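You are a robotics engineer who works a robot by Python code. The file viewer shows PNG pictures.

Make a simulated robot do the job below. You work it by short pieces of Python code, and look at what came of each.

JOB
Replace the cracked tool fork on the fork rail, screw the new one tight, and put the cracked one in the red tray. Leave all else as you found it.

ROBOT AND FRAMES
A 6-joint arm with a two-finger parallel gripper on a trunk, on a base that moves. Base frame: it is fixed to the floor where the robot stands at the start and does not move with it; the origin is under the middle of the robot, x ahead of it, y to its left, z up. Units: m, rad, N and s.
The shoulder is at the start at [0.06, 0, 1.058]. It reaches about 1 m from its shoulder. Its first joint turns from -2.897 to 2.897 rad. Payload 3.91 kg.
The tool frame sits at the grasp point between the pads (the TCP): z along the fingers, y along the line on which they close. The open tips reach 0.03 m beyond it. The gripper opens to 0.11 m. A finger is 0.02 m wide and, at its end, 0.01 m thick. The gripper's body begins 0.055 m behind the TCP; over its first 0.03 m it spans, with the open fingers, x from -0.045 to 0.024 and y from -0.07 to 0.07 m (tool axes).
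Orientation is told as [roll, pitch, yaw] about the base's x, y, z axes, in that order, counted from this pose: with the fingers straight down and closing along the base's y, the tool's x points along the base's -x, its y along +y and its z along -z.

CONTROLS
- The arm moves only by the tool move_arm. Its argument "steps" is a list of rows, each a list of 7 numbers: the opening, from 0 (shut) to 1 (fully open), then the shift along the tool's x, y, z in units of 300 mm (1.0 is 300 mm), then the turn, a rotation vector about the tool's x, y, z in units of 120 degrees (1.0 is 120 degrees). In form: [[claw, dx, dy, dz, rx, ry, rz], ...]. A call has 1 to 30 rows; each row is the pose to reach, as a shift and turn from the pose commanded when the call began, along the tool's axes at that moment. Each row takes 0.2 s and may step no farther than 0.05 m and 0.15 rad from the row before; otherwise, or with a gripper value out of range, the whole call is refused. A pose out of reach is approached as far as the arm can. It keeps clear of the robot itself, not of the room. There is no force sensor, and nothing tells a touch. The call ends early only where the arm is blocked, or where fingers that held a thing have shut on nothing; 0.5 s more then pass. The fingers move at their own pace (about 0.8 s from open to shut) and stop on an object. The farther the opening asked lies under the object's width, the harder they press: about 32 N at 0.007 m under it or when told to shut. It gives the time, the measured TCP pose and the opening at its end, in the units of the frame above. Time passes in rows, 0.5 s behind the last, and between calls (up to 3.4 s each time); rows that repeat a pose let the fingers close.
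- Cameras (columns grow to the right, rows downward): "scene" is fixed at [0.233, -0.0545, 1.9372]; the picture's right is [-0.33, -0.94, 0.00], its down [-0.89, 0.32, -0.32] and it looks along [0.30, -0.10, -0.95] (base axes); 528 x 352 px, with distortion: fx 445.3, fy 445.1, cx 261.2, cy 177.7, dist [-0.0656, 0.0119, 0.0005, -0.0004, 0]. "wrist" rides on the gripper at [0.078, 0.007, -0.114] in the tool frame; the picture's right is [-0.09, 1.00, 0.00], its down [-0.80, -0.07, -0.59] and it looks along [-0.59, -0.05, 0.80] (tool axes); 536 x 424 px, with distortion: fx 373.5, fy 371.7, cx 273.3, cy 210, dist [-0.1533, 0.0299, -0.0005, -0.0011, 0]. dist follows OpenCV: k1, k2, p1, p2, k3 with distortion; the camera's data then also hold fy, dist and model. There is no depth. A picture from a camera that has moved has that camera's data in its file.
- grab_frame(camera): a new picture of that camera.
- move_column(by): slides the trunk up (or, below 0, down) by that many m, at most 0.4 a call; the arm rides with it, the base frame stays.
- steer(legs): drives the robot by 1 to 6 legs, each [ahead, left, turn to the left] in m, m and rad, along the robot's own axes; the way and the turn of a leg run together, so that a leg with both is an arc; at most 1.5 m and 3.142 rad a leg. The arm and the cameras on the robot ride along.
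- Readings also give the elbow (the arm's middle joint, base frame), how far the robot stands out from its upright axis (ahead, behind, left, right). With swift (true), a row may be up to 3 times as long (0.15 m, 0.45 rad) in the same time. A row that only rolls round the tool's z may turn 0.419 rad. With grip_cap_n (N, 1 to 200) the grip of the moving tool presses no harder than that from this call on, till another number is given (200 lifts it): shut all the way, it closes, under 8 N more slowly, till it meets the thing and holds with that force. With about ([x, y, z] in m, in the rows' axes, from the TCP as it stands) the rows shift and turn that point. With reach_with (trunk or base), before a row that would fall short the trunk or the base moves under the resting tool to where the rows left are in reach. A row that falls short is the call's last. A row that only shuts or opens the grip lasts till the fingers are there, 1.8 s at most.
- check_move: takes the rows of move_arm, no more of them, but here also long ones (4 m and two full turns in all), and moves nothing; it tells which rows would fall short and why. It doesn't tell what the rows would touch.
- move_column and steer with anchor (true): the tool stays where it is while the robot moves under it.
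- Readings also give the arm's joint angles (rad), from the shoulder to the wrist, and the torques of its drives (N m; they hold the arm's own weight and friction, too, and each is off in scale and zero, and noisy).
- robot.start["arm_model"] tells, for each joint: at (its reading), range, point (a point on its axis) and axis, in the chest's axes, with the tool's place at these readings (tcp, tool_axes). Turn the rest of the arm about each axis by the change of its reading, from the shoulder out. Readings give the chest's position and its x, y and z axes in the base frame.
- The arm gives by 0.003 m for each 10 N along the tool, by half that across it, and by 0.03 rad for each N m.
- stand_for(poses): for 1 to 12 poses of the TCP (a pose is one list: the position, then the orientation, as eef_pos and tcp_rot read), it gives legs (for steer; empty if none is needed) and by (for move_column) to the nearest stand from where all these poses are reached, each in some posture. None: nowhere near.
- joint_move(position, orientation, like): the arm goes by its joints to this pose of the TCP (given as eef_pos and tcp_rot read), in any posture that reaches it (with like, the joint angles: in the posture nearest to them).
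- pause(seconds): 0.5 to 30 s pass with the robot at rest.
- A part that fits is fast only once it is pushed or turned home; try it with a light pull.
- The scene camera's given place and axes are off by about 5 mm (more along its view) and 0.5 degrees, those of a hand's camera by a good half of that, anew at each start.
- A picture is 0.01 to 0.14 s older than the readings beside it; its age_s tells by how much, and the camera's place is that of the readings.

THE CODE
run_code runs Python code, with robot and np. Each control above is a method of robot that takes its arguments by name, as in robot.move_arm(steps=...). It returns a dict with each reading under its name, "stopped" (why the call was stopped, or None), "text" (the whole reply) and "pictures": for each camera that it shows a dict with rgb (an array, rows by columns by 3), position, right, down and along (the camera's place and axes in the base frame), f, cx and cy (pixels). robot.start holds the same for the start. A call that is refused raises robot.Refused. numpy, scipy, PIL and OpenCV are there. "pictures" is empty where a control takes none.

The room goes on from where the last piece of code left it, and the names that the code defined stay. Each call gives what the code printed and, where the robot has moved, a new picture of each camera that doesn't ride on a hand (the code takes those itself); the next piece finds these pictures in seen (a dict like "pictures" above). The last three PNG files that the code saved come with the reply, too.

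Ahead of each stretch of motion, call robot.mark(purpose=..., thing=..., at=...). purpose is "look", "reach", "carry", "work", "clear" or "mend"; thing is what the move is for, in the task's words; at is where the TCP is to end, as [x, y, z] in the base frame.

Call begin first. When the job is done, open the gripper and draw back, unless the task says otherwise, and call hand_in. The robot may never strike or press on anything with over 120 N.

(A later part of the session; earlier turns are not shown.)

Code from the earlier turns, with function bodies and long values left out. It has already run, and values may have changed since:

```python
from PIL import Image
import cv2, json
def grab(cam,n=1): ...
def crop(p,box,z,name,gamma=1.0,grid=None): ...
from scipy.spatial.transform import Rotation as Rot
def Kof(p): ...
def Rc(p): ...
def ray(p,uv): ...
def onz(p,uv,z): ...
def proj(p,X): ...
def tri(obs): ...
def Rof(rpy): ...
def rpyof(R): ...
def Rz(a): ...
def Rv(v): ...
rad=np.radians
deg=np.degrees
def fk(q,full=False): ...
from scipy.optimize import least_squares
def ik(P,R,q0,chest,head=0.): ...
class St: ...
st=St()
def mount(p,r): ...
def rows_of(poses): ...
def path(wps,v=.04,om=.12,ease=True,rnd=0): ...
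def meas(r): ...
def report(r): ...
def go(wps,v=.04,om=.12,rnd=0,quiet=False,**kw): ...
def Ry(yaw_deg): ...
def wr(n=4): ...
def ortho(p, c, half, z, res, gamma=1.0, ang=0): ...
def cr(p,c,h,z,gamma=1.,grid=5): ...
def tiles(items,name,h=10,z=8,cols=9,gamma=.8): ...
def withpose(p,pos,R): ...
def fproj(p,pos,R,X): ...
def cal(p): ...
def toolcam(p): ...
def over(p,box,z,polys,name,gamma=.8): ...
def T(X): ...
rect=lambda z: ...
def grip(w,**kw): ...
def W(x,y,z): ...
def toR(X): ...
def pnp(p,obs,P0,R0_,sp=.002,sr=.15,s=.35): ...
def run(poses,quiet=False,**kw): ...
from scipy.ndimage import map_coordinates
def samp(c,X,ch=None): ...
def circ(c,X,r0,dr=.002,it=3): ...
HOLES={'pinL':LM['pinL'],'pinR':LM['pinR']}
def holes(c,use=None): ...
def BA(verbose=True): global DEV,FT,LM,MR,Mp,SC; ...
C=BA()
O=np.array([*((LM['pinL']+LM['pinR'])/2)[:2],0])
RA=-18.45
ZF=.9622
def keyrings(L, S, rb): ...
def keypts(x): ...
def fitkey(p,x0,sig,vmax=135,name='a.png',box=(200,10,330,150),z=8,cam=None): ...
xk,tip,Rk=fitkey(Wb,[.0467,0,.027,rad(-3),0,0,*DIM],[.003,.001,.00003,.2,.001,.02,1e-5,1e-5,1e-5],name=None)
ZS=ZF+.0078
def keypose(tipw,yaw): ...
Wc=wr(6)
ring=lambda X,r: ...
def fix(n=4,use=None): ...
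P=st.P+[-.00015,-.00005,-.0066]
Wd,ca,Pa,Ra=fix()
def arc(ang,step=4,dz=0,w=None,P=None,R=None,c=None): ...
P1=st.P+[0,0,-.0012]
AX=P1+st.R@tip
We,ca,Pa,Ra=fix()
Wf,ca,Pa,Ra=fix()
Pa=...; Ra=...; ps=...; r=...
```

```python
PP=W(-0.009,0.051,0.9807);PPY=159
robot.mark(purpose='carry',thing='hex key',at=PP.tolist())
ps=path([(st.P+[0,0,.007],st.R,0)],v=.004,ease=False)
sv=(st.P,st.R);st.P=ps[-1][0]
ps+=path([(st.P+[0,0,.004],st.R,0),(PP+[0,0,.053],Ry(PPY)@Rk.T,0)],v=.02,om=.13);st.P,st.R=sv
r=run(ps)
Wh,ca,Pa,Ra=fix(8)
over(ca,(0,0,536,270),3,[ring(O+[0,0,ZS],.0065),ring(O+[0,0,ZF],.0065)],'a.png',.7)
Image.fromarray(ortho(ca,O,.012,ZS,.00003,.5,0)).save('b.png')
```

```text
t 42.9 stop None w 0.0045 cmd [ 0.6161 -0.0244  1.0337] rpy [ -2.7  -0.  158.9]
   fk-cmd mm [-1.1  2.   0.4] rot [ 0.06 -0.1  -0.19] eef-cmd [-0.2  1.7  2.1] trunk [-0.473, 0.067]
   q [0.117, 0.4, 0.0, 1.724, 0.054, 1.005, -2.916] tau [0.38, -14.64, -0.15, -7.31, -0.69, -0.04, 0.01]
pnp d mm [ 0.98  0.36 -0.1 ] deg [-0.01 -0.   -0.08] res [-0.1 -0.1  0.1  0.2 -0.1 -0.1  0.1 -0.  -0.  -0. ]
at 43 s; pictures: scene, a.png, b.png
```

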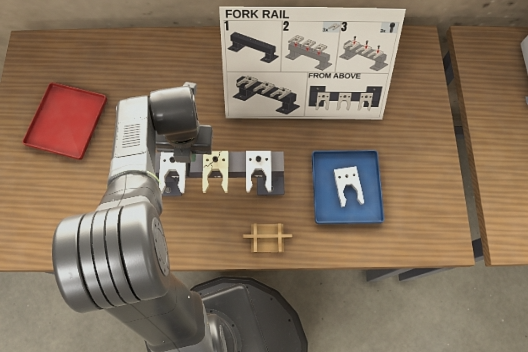

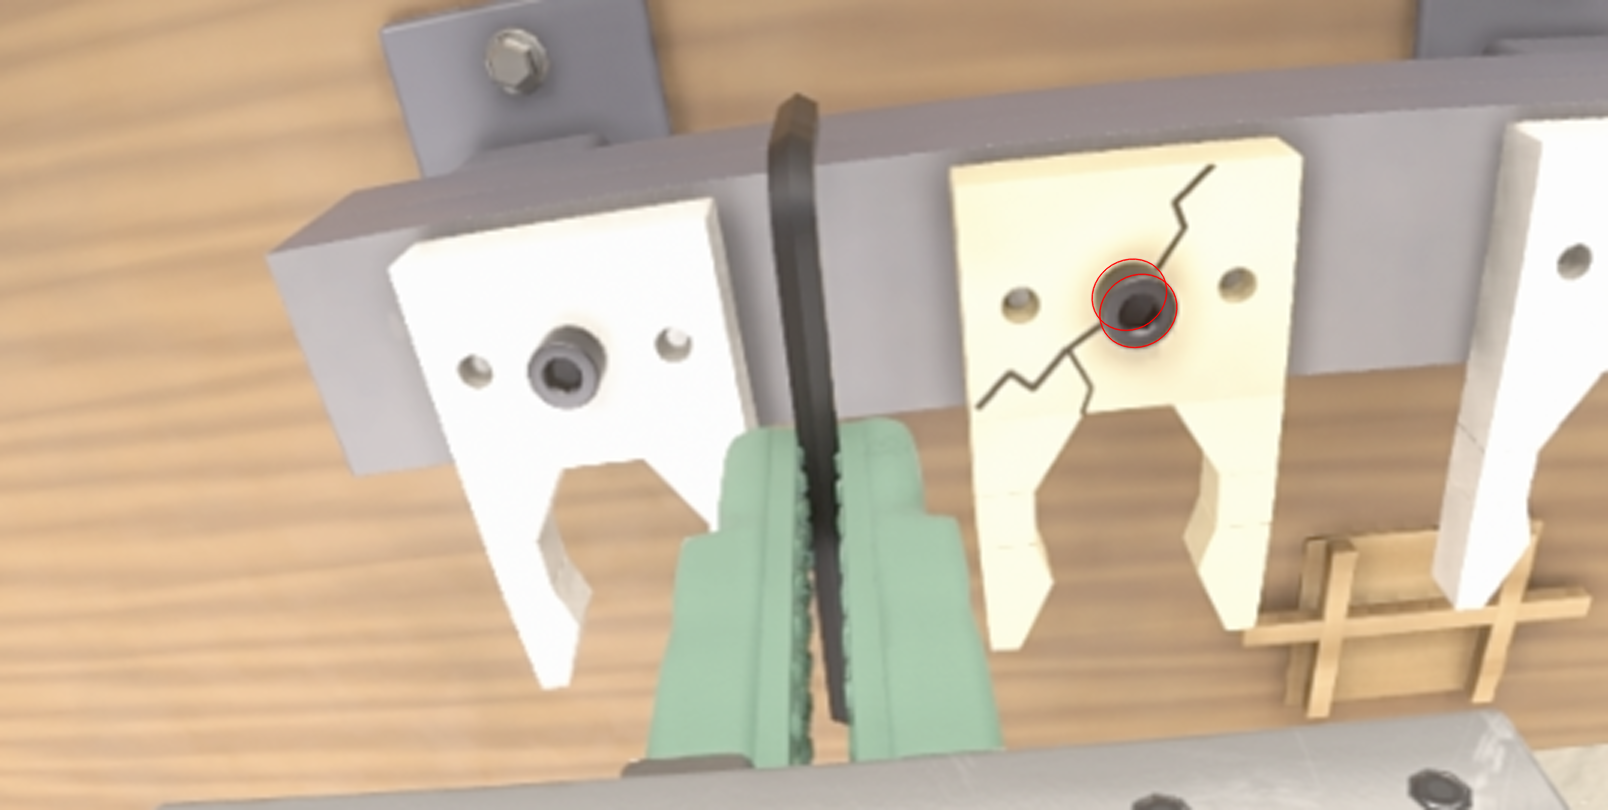

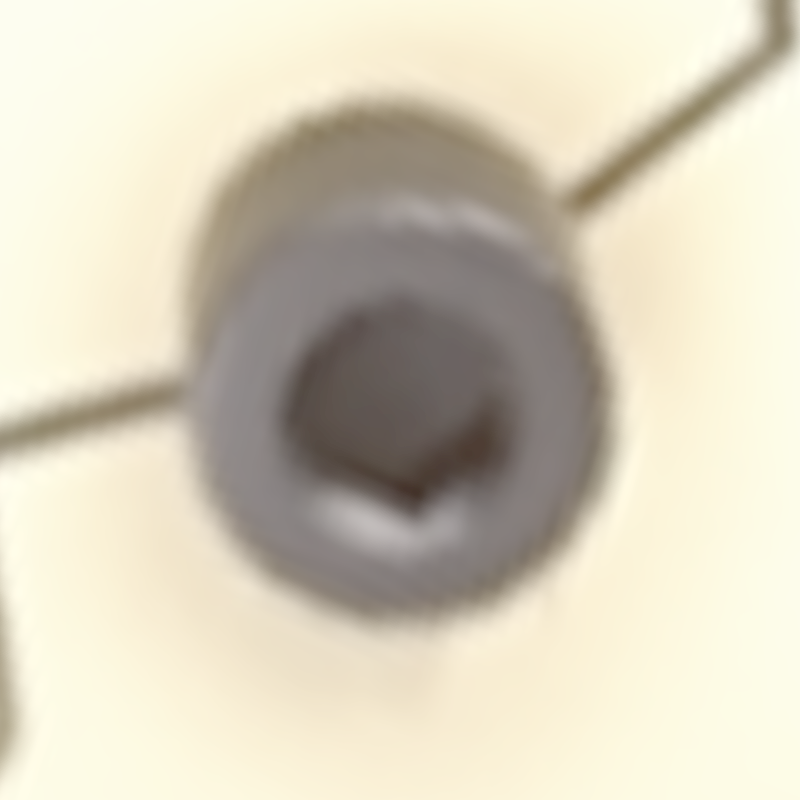

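```python
def rows_of(poses):
    out=[];prev=np.zeros(3)
    for P,R,w in poses:
        d=st.R.T@(np.array(P)-st.P)/.3; rv=Rot.from_matrix(st.R.T@R).as_rotvec();a=np.linalg.norm(rv)
        if a>1e-6:
            alt=rv*(a-2*np.pi)/a
            if np.linalg.norm(alt-prev)<np.linalg.norm(rv-prev): rv=alt
        prev=rv
        out.append([float(np.clip(w/.11,0,1))]+[round(float(x),9) for x in d]+[round(float(x),9) for x in rv/rad(120)])
    return out
def chain(ps,wps,**kw):
    sv=(st.P,st.R,st.w)
    if ps: st.P,st.R,st.w=ps[-1]
    try: return ps+path(wps,**kw)
    finally: st.P,st.R,st.w=sv
def roll(P,y0,y1,w,step=23.5):
    n=int(np.ceil(abs(y1-y0)/step+1));wt=np.ones(n);wt[0]=wt[-1]=.5
    return [(np.array(P),Ry(y0+(y1-y0)*f),w) for f in np.cumsum(wt)/wt.sum()]
PP=PP+[-.0005,0,0]
robot.mark(purpose='carry',thing='hex key',at=PP.tolist())
ps=path([(PP+[0,0,.008],Ry(PPY),0)],v=.02);ps=chain(ps,[(PP,Ry(PPY),0)],v=.004)
r=run(ps+[(PP,Ry(PPY),.014)])
Wi,ca,Pa,Ra=fix(2)
over(ca,(150,0,400,270),4,[],'a.png',.7)
```

```text
t 44.8 stop None w 0.0137 cmd [ 0.6156 -0.0244  0.9807] rpy [  0.   0. 159.]
   fk-cmd mm [-2.3  2.4  0.6] rot [0.17 0.18 0.27] eef-cmd [-0.7 -0.1  1.2] trunk [-0.473, 0.067]
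   q [0.094, 0.496, 0.0, 1.789, 0.002, 0.86, -2.875] tau [-0.19, -16.43, -0.23, -6.1, -0.56, -0.04, 0.04]
pnp d mm [0.19 0.2  0.51] deg [ 0.05 -0.02  0.15] res [-0.2  0.   0.1 -0.2 -0.   0.1  0.1  0.1]
at 45 s; pictures: scene, a.png
```

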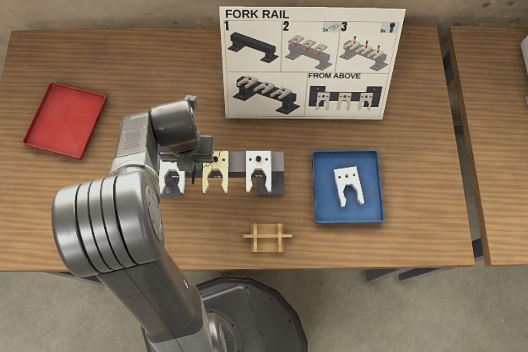

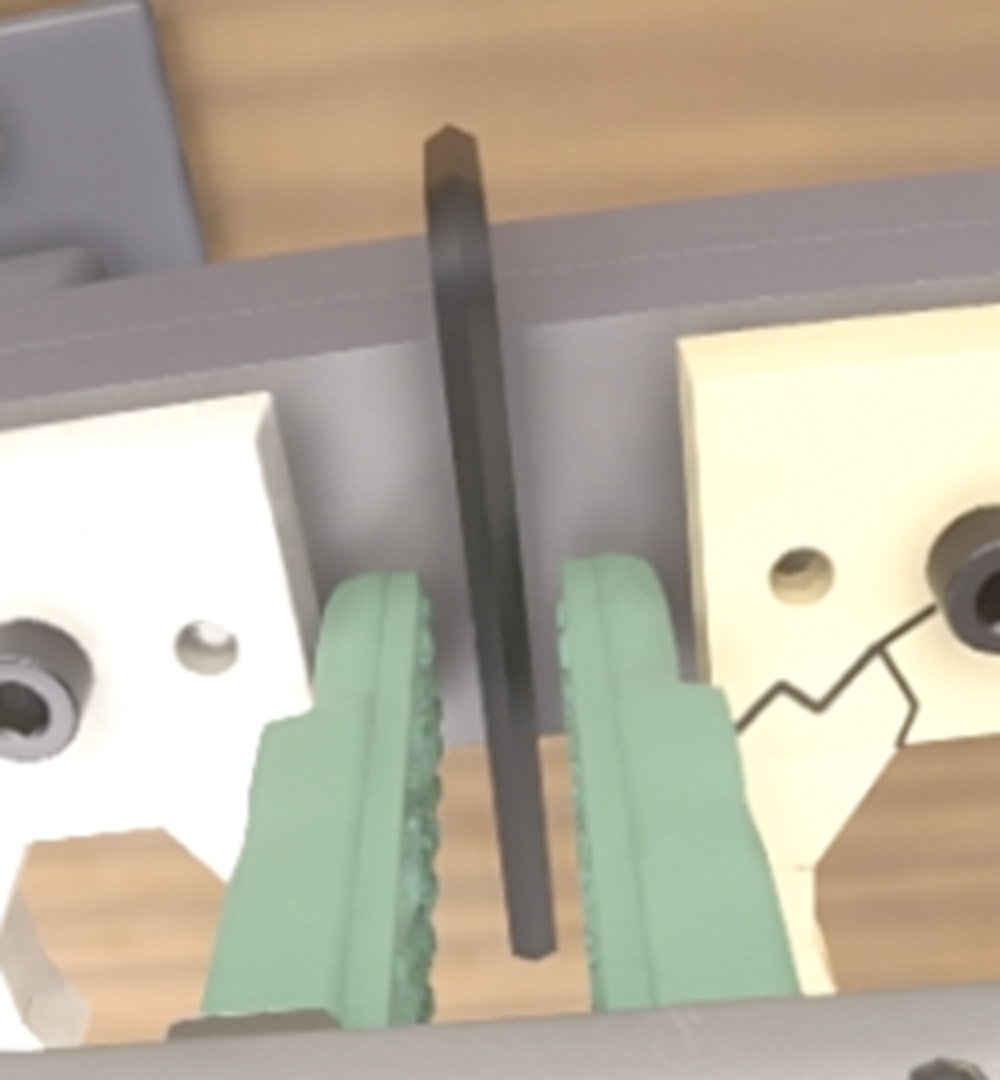

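```python
SP=O+[-.0002,-.0001,ZF+.0012+.030]
robot.mark(purpose='reach',thing='screw of the cracked fork',at=SP.tolist())
ps=path([(PP+[0,0,.03],Ry(PPY),.014),(SP+[0,0,.02],Ry(138),.022),(SP,Ry(120),.022)],v=.02,om=.13,rnd=.5)
ps+=roll(SP,120,-180,.022)
r=run(ps)
Wj,ca,Pa,Ra=fix(4)
over(ca,(190,90,350,220),8,[ring(O+[0,0,ZS+.0009],.0065),ring(O+[0,0,ZF+.0009],.0065)],'a.png',.7)
```

```text
t 49.8 stop None w 0.0229 cmd [ 0.6083 -0.0757  0.9934] rpy [   0.    0. -180.]
   fk-cmd mm [-2.2  1.4  0.5] rot [ 0.18 -0.12 -0.18] eef-cmd [ 0.2 -0.5  0.6] trunk [-0.473, 0.067]
   q [0.225, 0.487, 0.0, 1.752, 0.003, 0.901, 2.918] tau [-0.08, -15.89, -0.26, -6.27, -0.61, 0.13, 0.08]
pnp d mm [ 0.56 -0.1   0.1 ] deg [ 0.02 -0.01 -0.08] res [-0.1 -0.1  0.1  0.   0.   0.1 -0.1 -0. ]
at 50 s; pictures: scene, a.png
```

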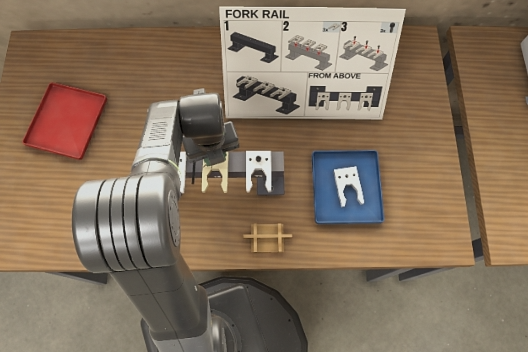

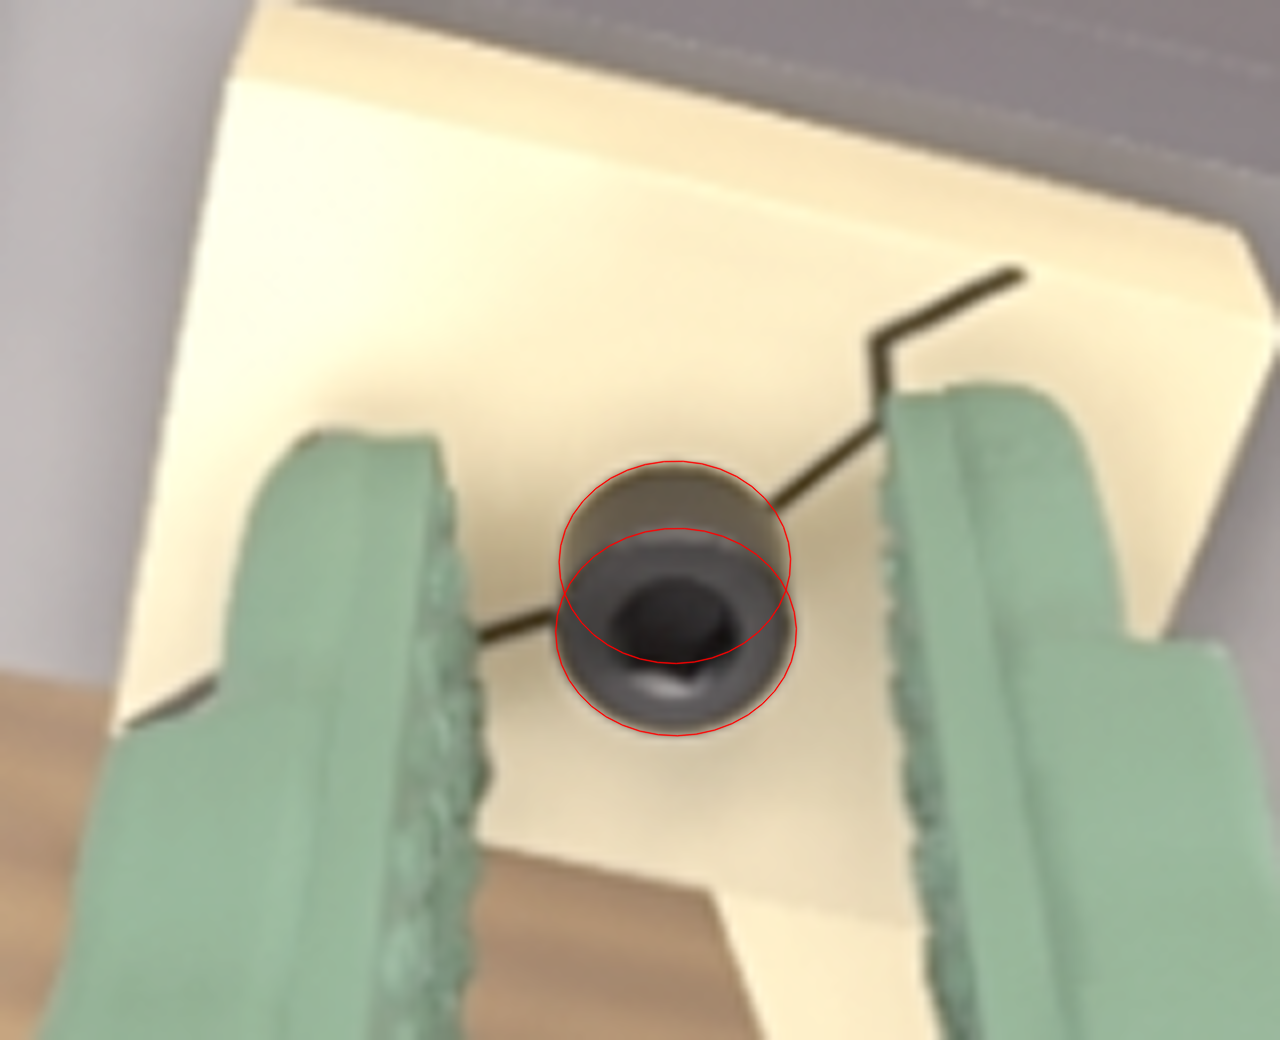

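```python
def headh(c,h0):
    # head's rise from its near and far outline
    d=c['position']-O;d[2]=0;d/=np.linalg.norm(d);hs=np.linspace(h0-.004,h0+.004,161);out=[]
    for sgn,z in ((1,ZF),(-1,ZS)):
        X=np.array([[O+sgn*.0065*(Rz(a)@d)+[0,0,z+h] for h in hs] for a in rad([-20,-10,0,10,20])])
        I=samp(c,X).mean(0);G=np.gradient(I)*(-sgn);G=np.clip(G-.5*G.max(),0,None);out.append((G*hs).sum()/G.sum())
    return np.array(out)
def spin(P,y0,y1,dz,w=0):
    s=np.sign(y1-y0);P=np.array(P);a=P+[0,0,dz*.6];b=P+[0,0,dz]
    n=int(np.ceil((abs(y1-y0)-16)/23.5))
    return [(a,Ry(y),w) for y in np.linspace(y0+8*s,y1-8*s,n+1)]+[(b,Ry(y1),w)]
print(headh(ca,.001))
H=.0009
robot.mark(purpose='work',thing='screw of the cracked fork',at=(SP+[0,0,.0012]).tolist())
SP=SP+[-.0002,0,0]
r=run([(st.P,st.R,0)]+spin(SP,-180,156,.0012),grip_cap_n=14)
Wk,ca,Pa,Ra=fix(4)
print(headh(ca,.002))
over(ca,(190,90,350,220),8,[ring(O+[0,0,ZS+.0021],.0065),ring(O+[0,0,ZF+.0021],.0065)],'a.png',.7)
```

```text
[0.0012 0.0008]
t 54.5 stop None w 0.0122 cmd [ 0.6081 -0.0757  0.9946] rpy [  0.   0. 156.]
   fk-cmd mm [-2.1  1.5  0.6] rot [-0.01  0.04  0.09] eef-cmd [-1.   0.6  0.4] trunk [-0.473, 0.067]
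   q [0.223, 0.485, 0.0, 1.751, -0.002, 0.906, -2.946] tau [0.22, -16.17, -0.19, -6.44, -0.67, 0.07, 0.07]
pnp d mm [ 0.5  -0.19 -0.02] deg [ 0.04 -0.02  0.09] res [ 0.  -0.   0.   0.1 -0.  -0.1]
[0.0022 0.0022]
at 55 s; pictures: scene, a.png
```

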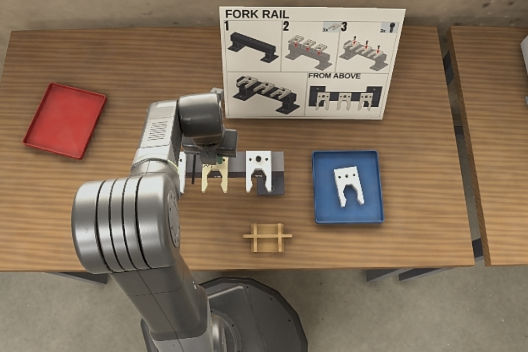

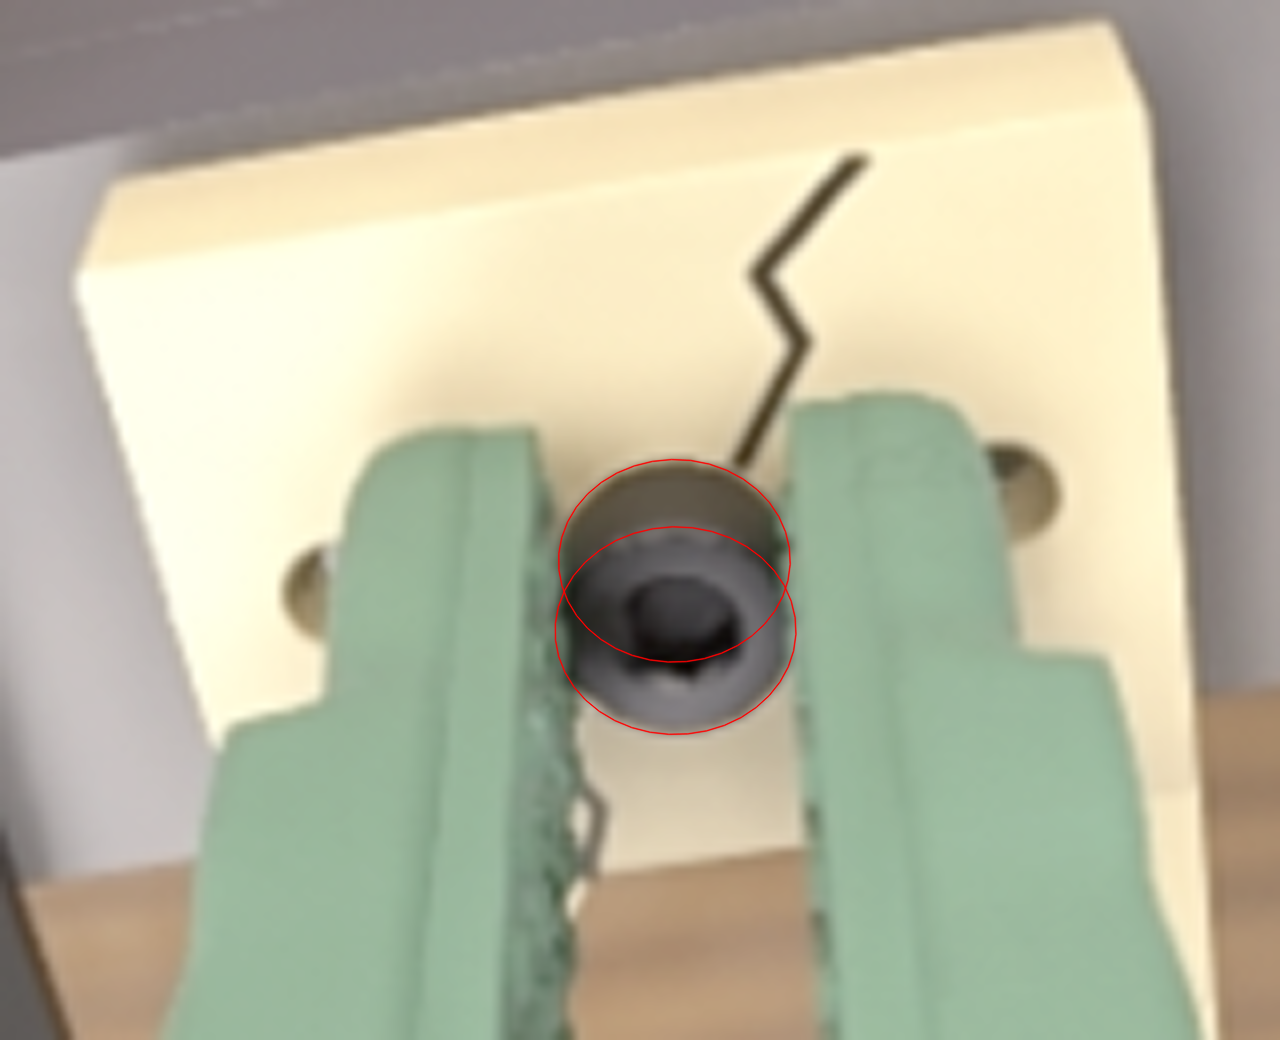

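```python
H=.0022;turns=270+336
def stroke_out():
    global H,turns,Wk,ca
    P=np.array([SP[0],SP[1],ZF+H+.0300])
    robot.mark(purpose='work',thing='screw of the cracked fork',at=(P+[0,0,.0027]).tolist())
    ps=[(st.P,st.R,.021)]+spin(st.P,156,-180,P[2]-st.P[2],.021)
    run(ps,quiet=True)
    Wk,ca,Pa,Ra=fix(2);h0=headh(ca,H)
    ps=[(P,st.R,0)]+spin(P,-180,156,.0014);ps[-1]=(P+[0,0,.0028],ps[-1][1],0)
    r=run(ps)
    Wk,ca,Pa,Ra=fix(3);H+=.00125*336/360;turns+=336;h=headh(ca,H)
    print('  before',h0*1e3,'expected',H*1e3,'measured',h*1e3)
    return h.mean()-H
for i in range(3):
    e=stroke_out()
    if abs(e)>.0008: break
over(ca,(190,90,350,220),8,[ring(O+[0,0,ZS+H],.0065),ring(O+[0,0,ZF+H],.0065)],'a.png',.7)
```

```text
pnp d mm [-0.26  0.11 -0.05] deg [ 0.12 -0.04  0.11] res [-0.1  0.   0.1  0.1  0.  -0.  -0.  -0.1]
t 63.4 stop None w 0.0123 cmd [ 0.6081 -0.0757  0.9972] rpy [  0.   0. 156.]
   fk-cmd mm [-3.   2.1 -0.7] rot [-0.04 -0.07  0.38] eef-cmd [-0.3  0.6 -1.3] trunk [-0.473, 0.067]
   q [0.222, 0.48, 0.0, 1.754, -0.002, 0.906, -2.95] tau [-0.44, -17.34, -0.21, -7.08, -0.97, 0.03, 0.07]
pnp d mm [-0.51  0.14 -1.52] deg [ 0.08 -0.02  0.21] res [ 0.1  0.1 -0.1  0.1 -0.  -0.2]
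  before [2.2914 1.8676] expected 3.3666666666666667 measured [3.4671 3.2943]
pnp d mm [-0.3   0.1  -0.02] deg [-0.06  0.02 -0.09] res [ 0.  -0.  -0.  -0.  -0.  -0.   0.   0.1]
t 72.3 stop None w 0.0123 cmd [ 0.6081 -0.0757  0.9984] rpy [  0.   0. 156.]
   fk-cmd mm [-2.2  1.8 -1.4] rot [-0.03  0.16  0.07] eef-cmd [-0.2  0.5 -1.5] trunk [-0.473, 0.067]
   q [0.222, 0.482, 0.0, 1.749, -0.003, 0.913, -2.944] tau [0.15, -17.86, -0.29, -7.47, -0.83, 0.04, 0.04]
pnp d mm [ 0.45 -0.43 -2.15] deg [ 0.07 -0.03  0.03] res [ 0.2 -0.5  0.   0.1 -0.1  0.2 -0.1  0.3]
  before [3.4933 3.1231] expected 4.533333333333333 measured [3.7294 4.1864]
pnp d mm [ 0.47 -0.13  0.77] deg [ 0.03 -0.01 -0.1 ] res [-0.2 -0.   0.2 -0.   0.1  0.  -0.1  0. ]
t 81.4 stop None w 0.0123 cmd [ 0.6081 -0.0757  0.9995] rpy [  0.   0. 156.]
   fk-cmd mm [-1.6  1.7  0.5] rot [ 0.26 -0.2  -0.04] eef-cmd [-1.1 -0.8 -0.4] trunk [-0.473, 0.067]
   q [0.225, 0.476, 0.0, 1.745, 0.005, 0.918, -2.95] tau [-0.11, -17.61, -0.34, -6.88, -1.01, -0.1, 0.09]
pnp d mm [ 0.29 -0.37 -0.98] deg [ 0.26 -0.09 -0.06] res [ 0.6 -0.7 -0.2  0.1 -0.1  0.3 -0.3  0.2 -0.2  0.1]
  before [3.8553 4.3143] expected 5.7 measured [3.9047 5.4632]
at 81 s; pictures: scene, a.png
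```

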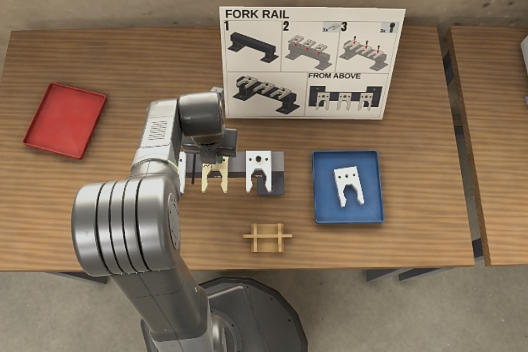

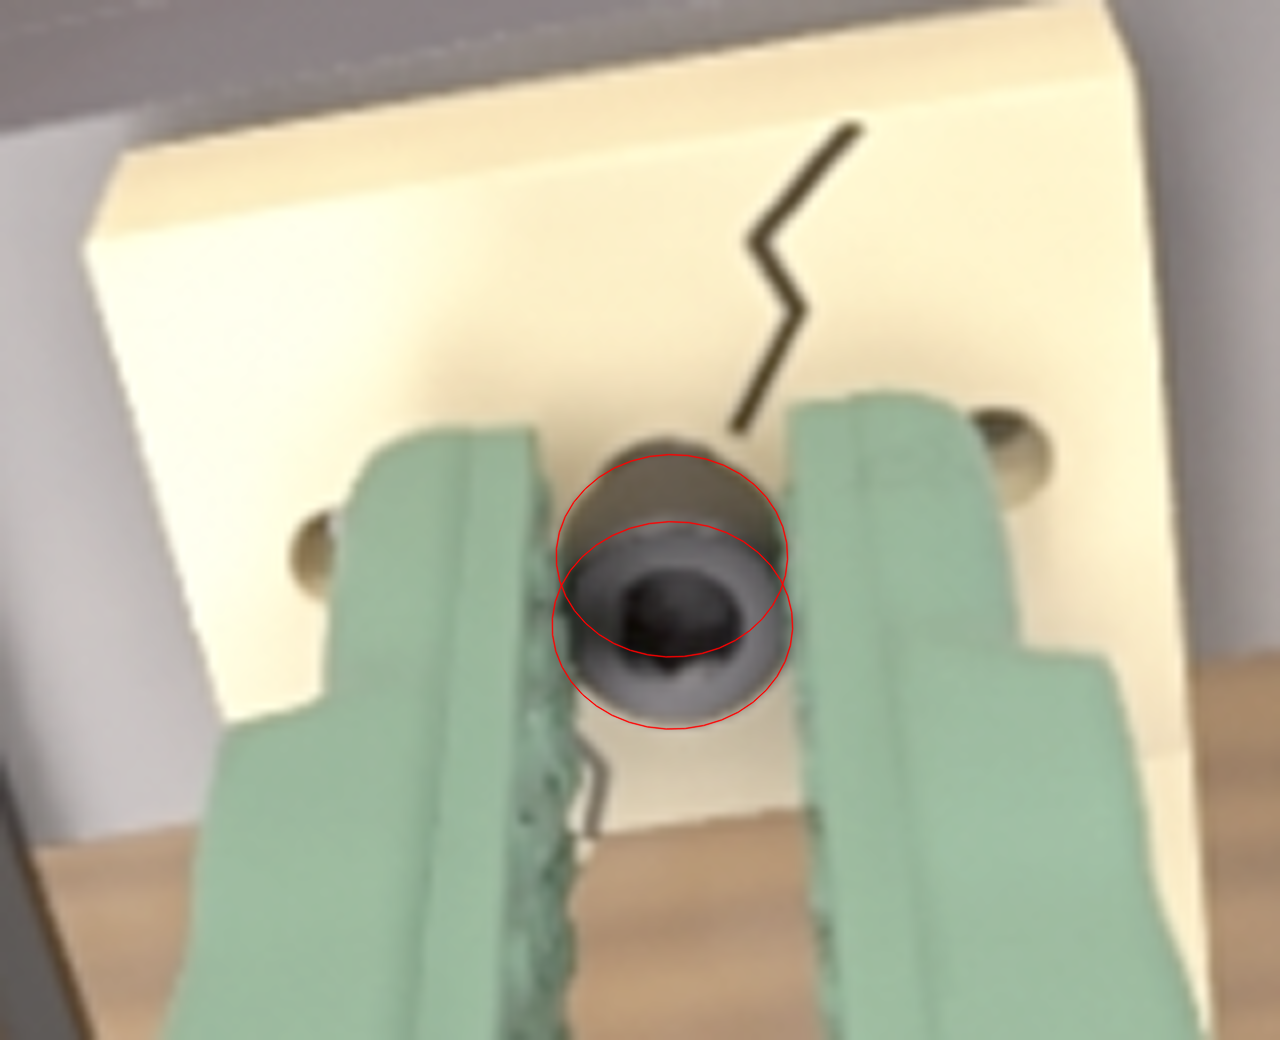

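```python
NB=['LL','LR','RL','RR']
_fix=fix
def fix(n=4,use=NB): return _fix(n,use)
H=.0056
for i in range(3):
    stroke_out();e=headh(ca,H)[1]-H
    if abs(e)>.0007: break
over(ca,(190,90,350,220),8,[ring(O+[0,0,ZS+H],.0065),ring(O+[0,0,ZF+H],.0065)],'a.png',.7)
```

```text
pnp d mm [-0.19  0.6   0.59] deg [-0.01  0.    0.02] res [ 0.1  0.  -0.1  0.   0.  -0.1  0.   0.1]
t 90.7 stop None w 0.0123 cmd [ 0.6081 -0.0757  1.0006] rpy [  0.   0. 156.]
   fk-cmd mm [-2.3  1.   0.1] rot [0.07 0.02 0.19] eef-cmd [-0.2 -0.1 -0.2] trunk [-0.473, 0.067]
   q [0.225, 0.475, 0.0, 1.745, 0.0, 0.922, -2.951] tau [-0.08, -15.64, -0.28, -5.76, -0.72, 0.01, 0.1]
pnp d mm [ 0.27 -0.45 -0.72] deg [ 0.08 -0.03  0.21] res [ 0.   0.   0.   0.1 -0.1 -0.1  0.  -0.1]
  before [3.8436 5.5032] expected 6.766666666666667 measured [4.1481 7.5114]
at 91 s; pictures: scene, a.png
```

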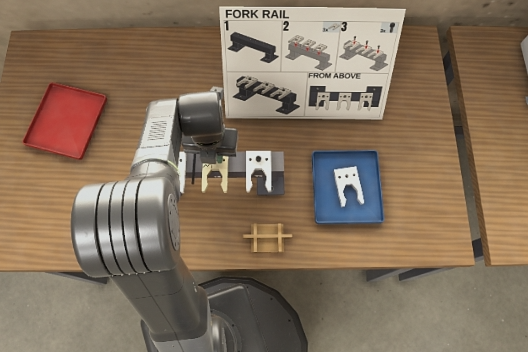

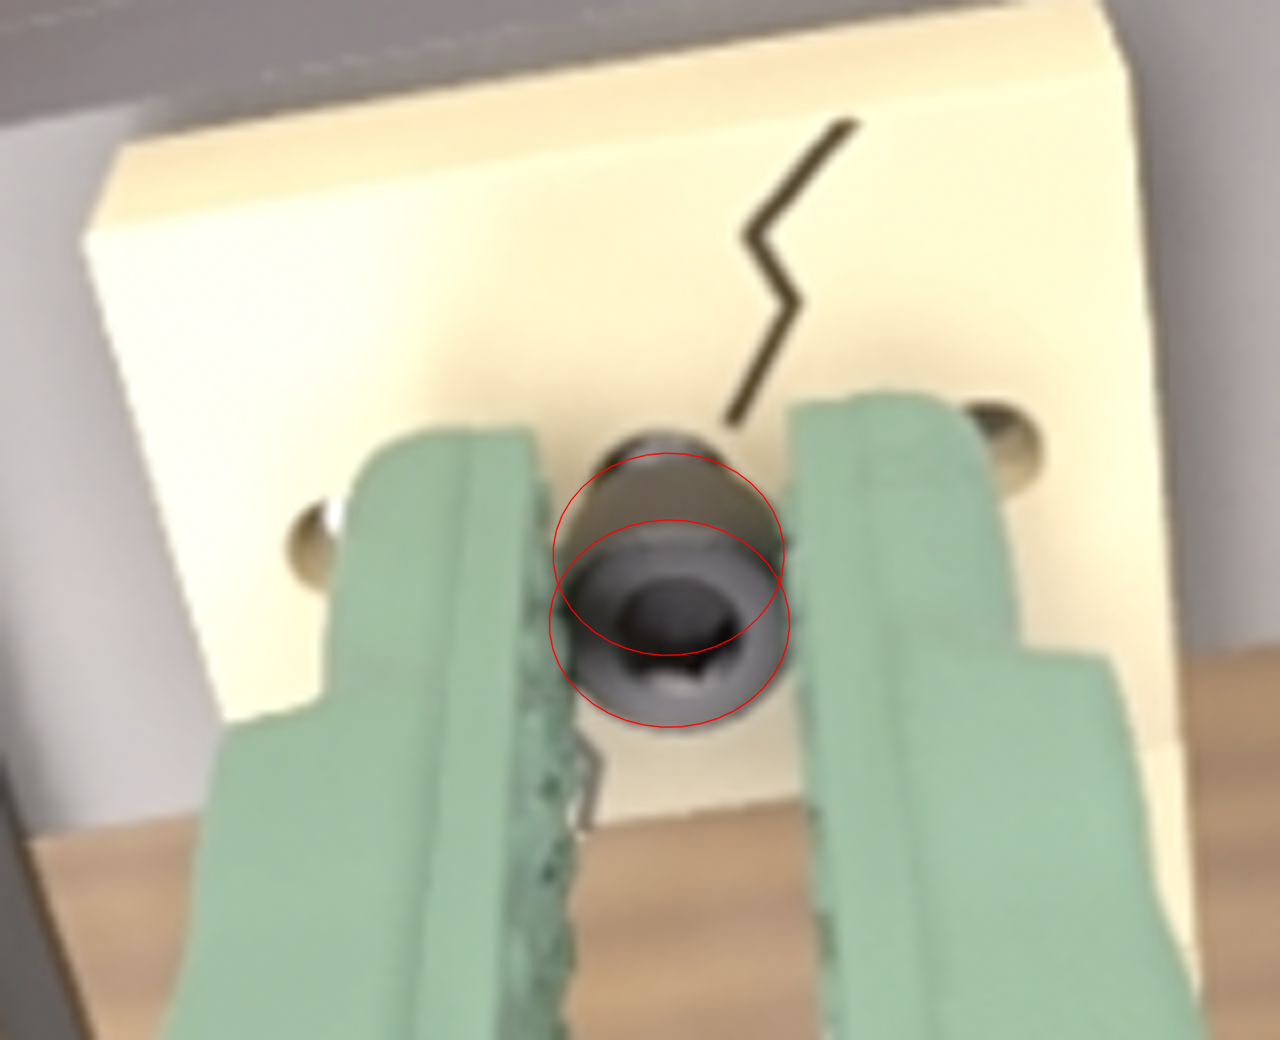

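```python
print('turns',turns/360)
for n,uv in [('tl',(333.3,168.7)),('tr',(356,165.5)),('hole',(346.2,175.7)),('h1',(339,176.5)),('h2',(353.5,174.5))]: print(n,onz(C['S0'],uv,.865))
NF=onz(C['S0'],(346.2,175.7),.865)
robot.mark(purpose='carry',thing='screw',at=(NF+[0,0,.038]).tolist())
r=go([(st.P+[0,0,.005],st.R,0)],v=.003)
Wk,ca,Pa,Ra=fix(3);print(headh(ca,.0125))
over(ca,(190,90,350,220),8,[ring(O+[0,0,ZS+.0125],.0065)],'a.png',.7)
```

```text
turns 5.416666666666667
tl [ 0.5242 -0.3537  0.865 ]
tr [ 0.5133 -0.4119  0.865 ]
hole [ 0.4962 -0.3777  0.865 ]
h1 [ 0.5001 -0.3596  0.865 ]
h2 [ 0.493  -0.3965  0.865 ]
t 91.4 stop None w 0.0123 cmd [ 0.6081 -0.0757  1.0056] rpy [  0.   0. 156.]
   fk-cmd mm [-2.5  1.   0.9] rot [ 0.06 -0.04  0.02] eef-cmd [ 0.4 -0.3  1.8] trunk [-0.473, 0.067]
   q [0.225, 0.464, 0.0, 1.74, 0.0, 0.937, -2.948] tau [-0.09, -15.88, -0.2, -6.71, -0.66, 0.02, 0.06]
pnp d mm [ 0.1  -0.56  0.41] deg [ 0.05 -0.02  0.1 ] res [-0.   0.   0.1  0.  -0.  -0.   0.  -0. ]
[0.0137 0.0136]
at 91 s; pictures: scene, a.png
```

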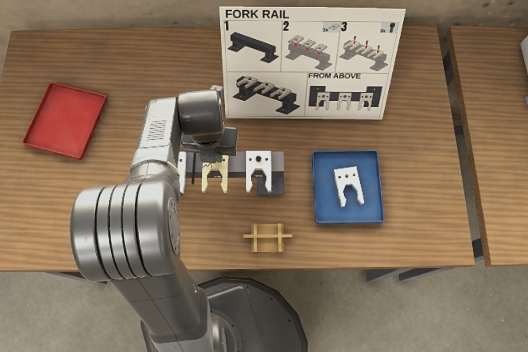

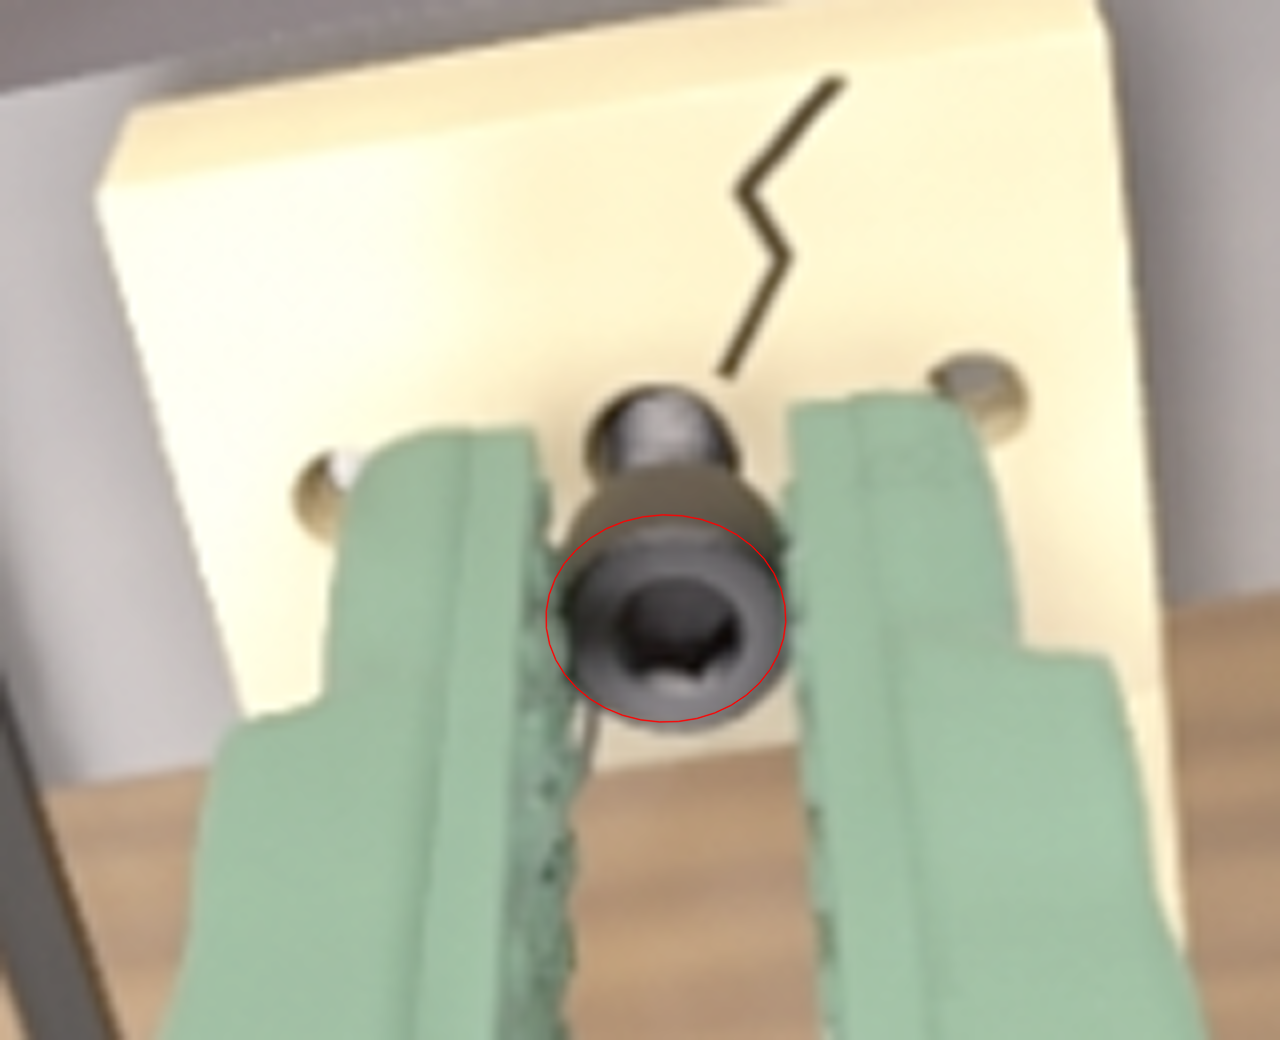

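```python
robot.mark(purpose='carry',thing='screw',at=(NF+[0,0,.038]).tolist())
ps=path([(st.P+[0,0,.014],st.R,0)],v=.008,ease=False)
ps=chain(ps,[(st.P+[0,0,.034],st.R,0),([0.545,-0.25,1.04],Ry(100),0),(NF+[0,0,.115],Ry(50),0),(NF+[0,0,.075],Ry(35),0)],v=.035,om=.14,rnd=.8)
r=run(ps)
Wl=wr(6);c=cal(Wl)
over(c,(100,0,450,270),4,[ring(NF,.0045)],'a.png',.9)
```

```text
t 95.6 stop None w 0.0123 cmd [ 0.4962 -0.3777  0.94  ] rpy [ 0.  0. 35.]
   fk-cmd mm [-2.8  2.9  0.7] rot [-0.14  0.12  0.07] eef-cmd [-2.6  1.2  0.4] trunk [-0.473, 0.067]
   q [0.908, 0.775, 0.0, 1.433, -0.005, 0.932, -1.517] tau [-0.1, -22.87, -0.24, -6.79, -0.74, -0.03, 0.07]
at 96 s; pictures: scene, a.png
```

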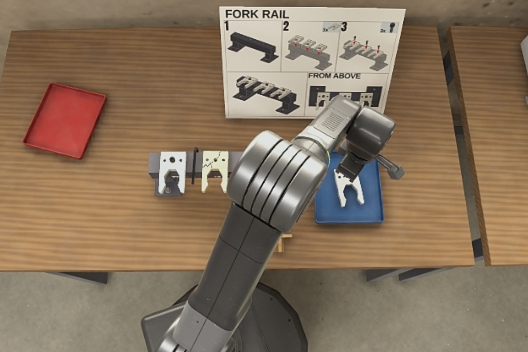

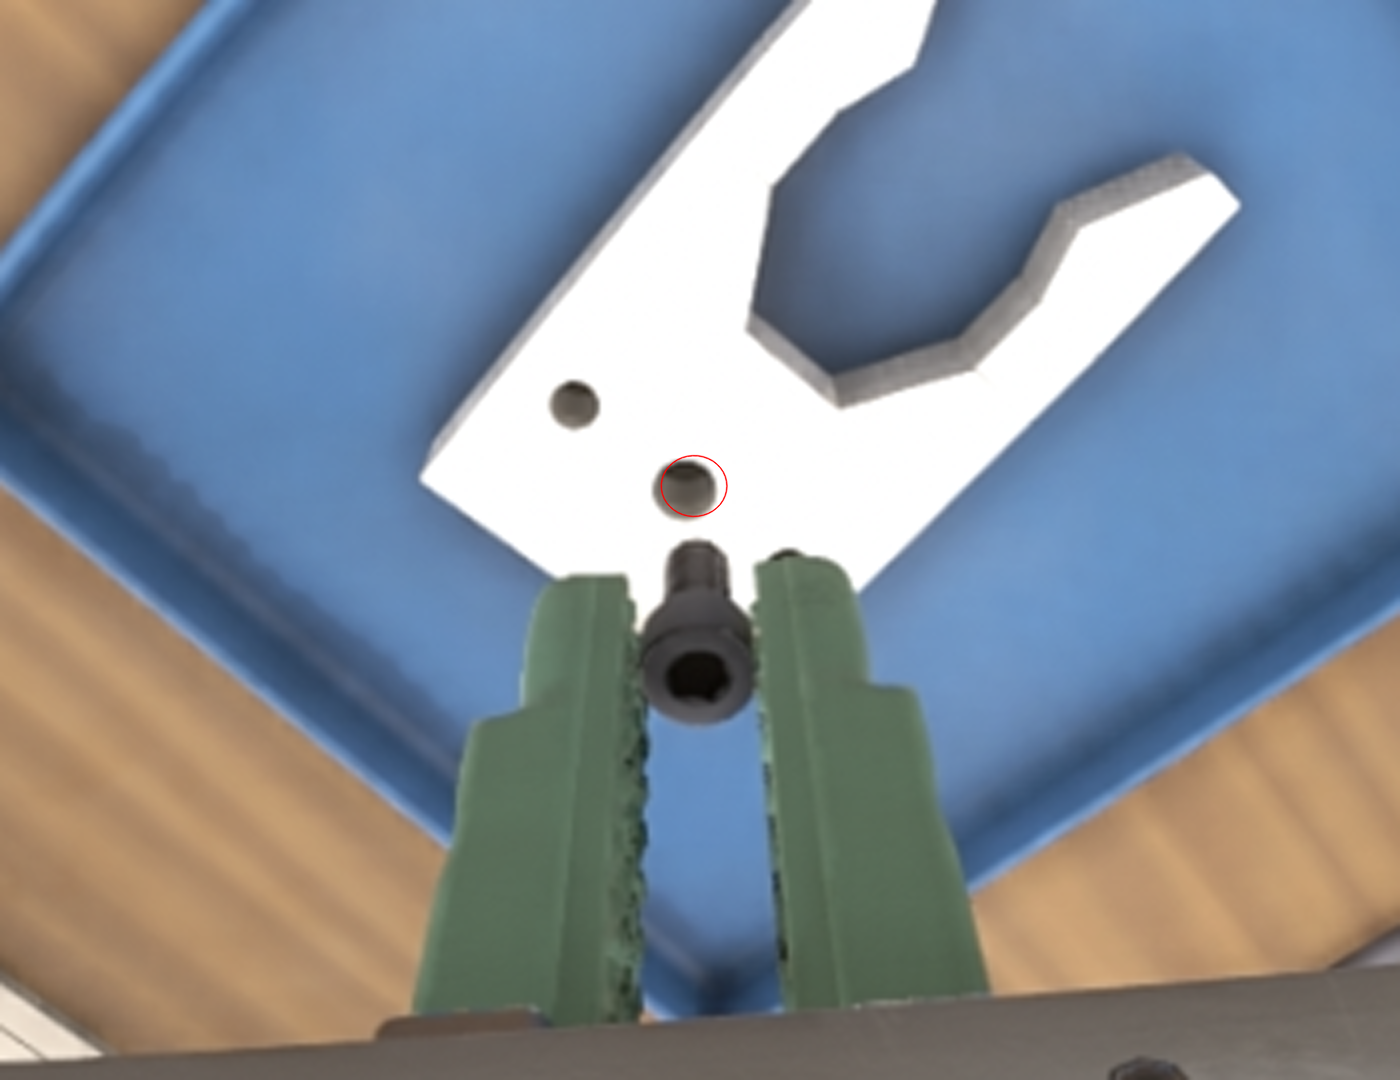

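```python
half=[(.0221,.0289),(-.0595,.0289),(-.0755,.0279),(-.0755,.0219),(-.0597,.0147),(-.0497,.0177),(-.0377,.0177),(-.0219,.008)]
FO=np.array(half+[(x,-y) for x,y in half[::-1]]);FO=np.vstack([FO,FO[:1]])
FP=[];FN=[]
for a,b in zip(FO,FO[1:]):
    L=np.linalg.norm(b-a);d=(b-a)/L
    for t in np.arange(.0015,L-.001,.0015): FP.append([*(a+d*t),0]);FN.append([d[1],-d[0],0])
for y,rr_ in ((.019,.0033),(-.019,.0033)):
    for t in np.arange(16)*np.pi/8: FP.append([rr_*np.cos(t),y+rr_*np.sin(t),0]);FN.append([-np.cos(t),-np.sin(t),0])
FP=np.array(FP);FN=np.array(FN);FO3=np.c_[FO,0*FO[:,0]]
def fitfork(c,x0,sig=(.01,.01,.01,1e-4,1e-4,.2),base=np.eye(3),thr=205):
    cR=Rc(c);g=c['rgb'][...,0].astype(float);x=np.r_[x0,0.];x0=x.copy();sig=np.r_[sig,.5]
    Rm=lambda x:base@Rot.from_euler('xyz',x[3:6]).as_matrix()
    pj=lambda x,Q:fproj(c,c['position'],cR,Q@Rm(x).T+x[:3])
    grn=cv2.dilate(((c['rgb'][...,1].astype(int)-c['rgb'][...,0])>10).astype(np.uint8),np.ones((5,5)))
    for rng in (8,5,3,2,2):
        u=pj(x,FP);tg=pj(x,FP+1e-4*np.cross(FN,[0,0,1]))-u;n=np.c_[tg[:,1],-tg[:,0]];n*=np.sign((n*(pj(x,FP+1e-4*FN)-u)).sum(1))[:,None];n/=np.linalg.norm(n,axis=1)[:,None]
        t=np.linspace(-rng,rng,41);q=u[:,None]+n[:,None]*t[None,:,None];I=map_coordinates(g,[q[...,1],q[...,0]],order=1)
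        D=-np.gradient(I,t,axis=1);mx=D.max(1);D=np.clip(D-.6*mx[:,None],0,None);te=(D*t).sum(1)/(D.sum(1)+1e-9)
        ok=(mx>8)&(I[:,:8].max(1)>thr)&(u[:,1]>4)&(u[:,1]<235)&(u[:,0]>4)&(u[:,0]<531)&(map_coordinates(grn,[u[:,1],u[:,0]],order=0)==0);e=u+n*te[:,None]
        o=least_squares(lambda y:np.r_[(((pj(y,FP[ok])-e[ok])*n[ok]).sum(1)+y[6])/.3,(y-x0)/sig],x,loss='cauchy',x_scale=np.minimum(sig,1e-2)) if rng<4 else least_squares(lambda y:np.r_[(((pj(y,FP[ok])-e[ok])*n[ok]).sum(1)+y[6]),(y-x0)/sig],x,loss='soft_l1',x_scale=np.minimum(sig,1e-2))
        x=o.x
    print('fork',x[:3],deg(x[3:6]).round(2),'bloom',x[6].round(2),'n',ok.sum(),'med',np.median(np.abs(o.fun[:-7])).round(2)*.3)
    return x[:6],FO3@Rm(x).T+x[:3]
for k in ('W3','W4'): fitfork(C[k],[*O[:2],ZF,0,0,rad(RA)])
print(O)
xf,ol=fitfork(c,[*NF,0,0,rad(-11)])
print(circ(c,xf[:3],.0045))
tc=toolcam(Wl)
def tonz(tc,uv,z): return onz(tc,uv,z)
print('head top',tonz(tc,(274.2,169.3),.0222),'tip edge',[tonz(tc,(273.5,134.5),z) for z in (.048,.05,.052)])
over(c,(180,60,380,200),7,[ol,ring(xf[:3],.0045),T(ring([0,0,.0222],.0065)),T(ring([0,0,.030],.0065)),T(ring([0,0,.05],.004))],'a.png',.7)
```

```text
fork [ 0.6082 -0.0752  0.9627] [ -0.     0.   -18.52] bloom -0.01 n 277 med 0.18
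fork [ 0.6082 -0.0734  0.9638] [ -0.    -0.   -18.58] bloom 1.56 n 217 med 0.12
[ 0.6085 -0.0756  0.    ]
fork [ 0.4965 -0.3789  0.867 ] [ -0.    -0.   -10.39] bloom -0.03 n 119 med 0.105
(array([ 0.4966, -0.3789,  0.867 ]), np.float64(0.0043624446541667096), np.float64(0.05037367323165472), np.float64(154.8168482544279))
head top [-0.0004 -0.0001  0.0222] tip edge [array([0.004 , 0.0002, 0.048 ]), array([0.003 , 0.0001, 0.05  ]), array([0.0021, 0.0001, 0.052 ])]
at 96 s; pictures: a.png
```

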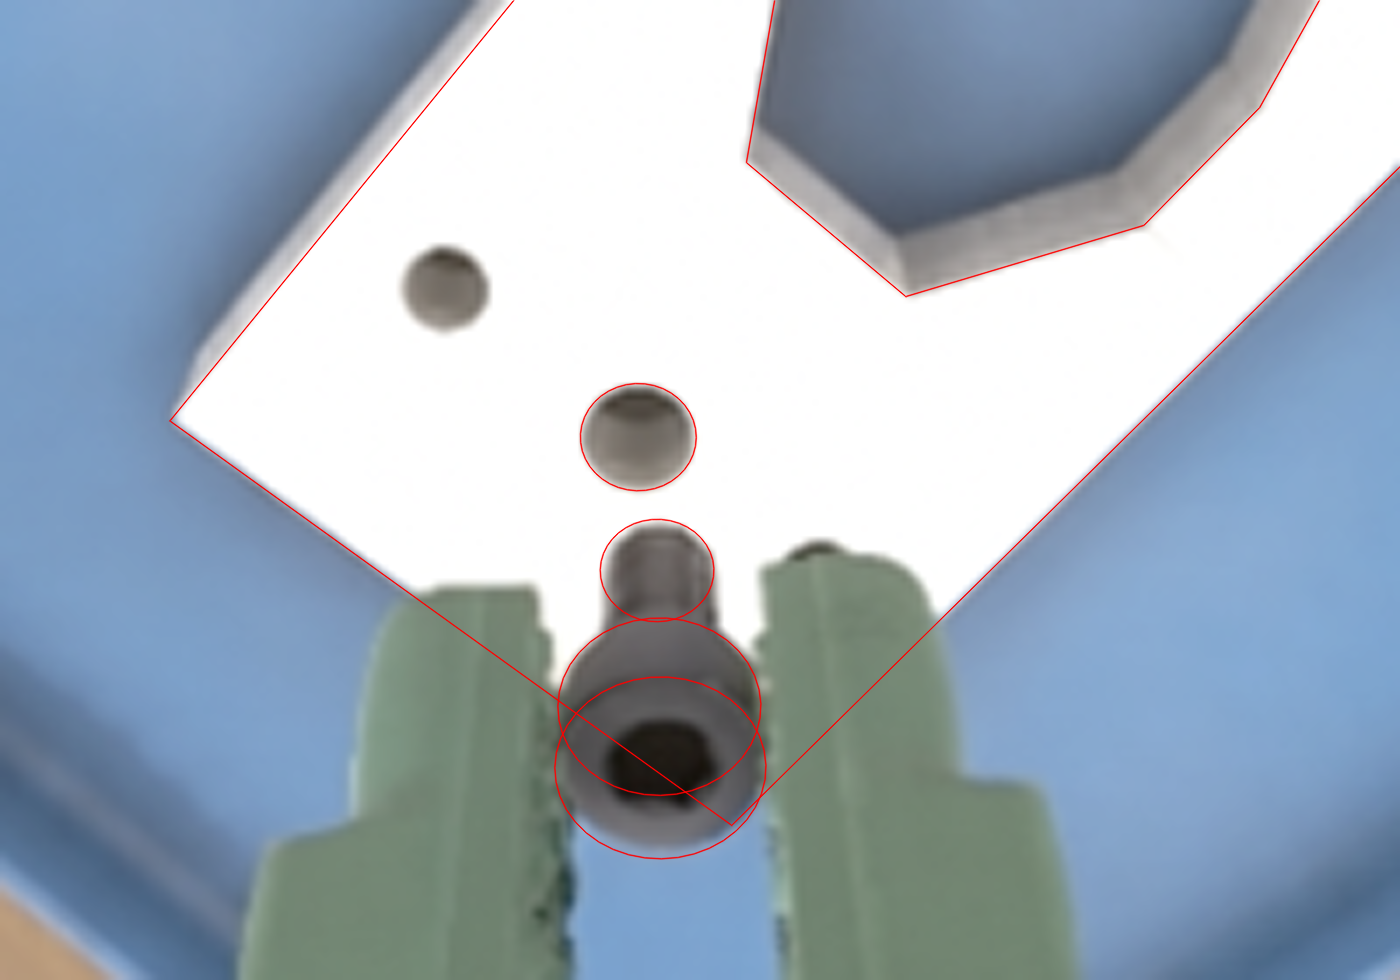

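```python
NF=xf[:3].copy()
robot.mark(purpose='carry',thing='screw',at=[NF[0],NF[1],.9055])
r=go([([NF[0]+.0004,NF[1],.920],st.R,0)],v=.01)
Wm=wr(6);c=withpose(Wm,st.P+st.R@Mp,st.R@MR)
xf,ol=fitfork(c,xf)
print('hole in tool frame',st.R.T@(xf[:3]-st.P)*1e3)
over(c,(180,60,380,200),7,[ol,ring(xf[:3],.0045)],'a.png',.7)
```

```text
t 96.8 stop None w 0.0123 cmd [ 0.4969 -0.3789  0.92  ] rpy [ 0.  0. 35.]
   fk-cmd mm [-2.2  1.5 -0.4] rot [-0.14  0.11  0.08] eef-cmd [-0.5 -1.4 -0.7] trunk [-0.473, 0.067]
   q [0.909, 0.815, 0.0, 1.433, -0.005, 0.892, -1.518] tau [-0.57, -24.15, -0.19, -6.26, -0.71, -0.1, 0.09]
fork [ 0.4962 -0.3778  0.8683] [ -0.    -0.   -10.44] bloom -0.04 n 125 med 0.099
hole in tool frame [-0.0628  1.3505 51.7457]
at 97 s; pictures: scene, a.png
```

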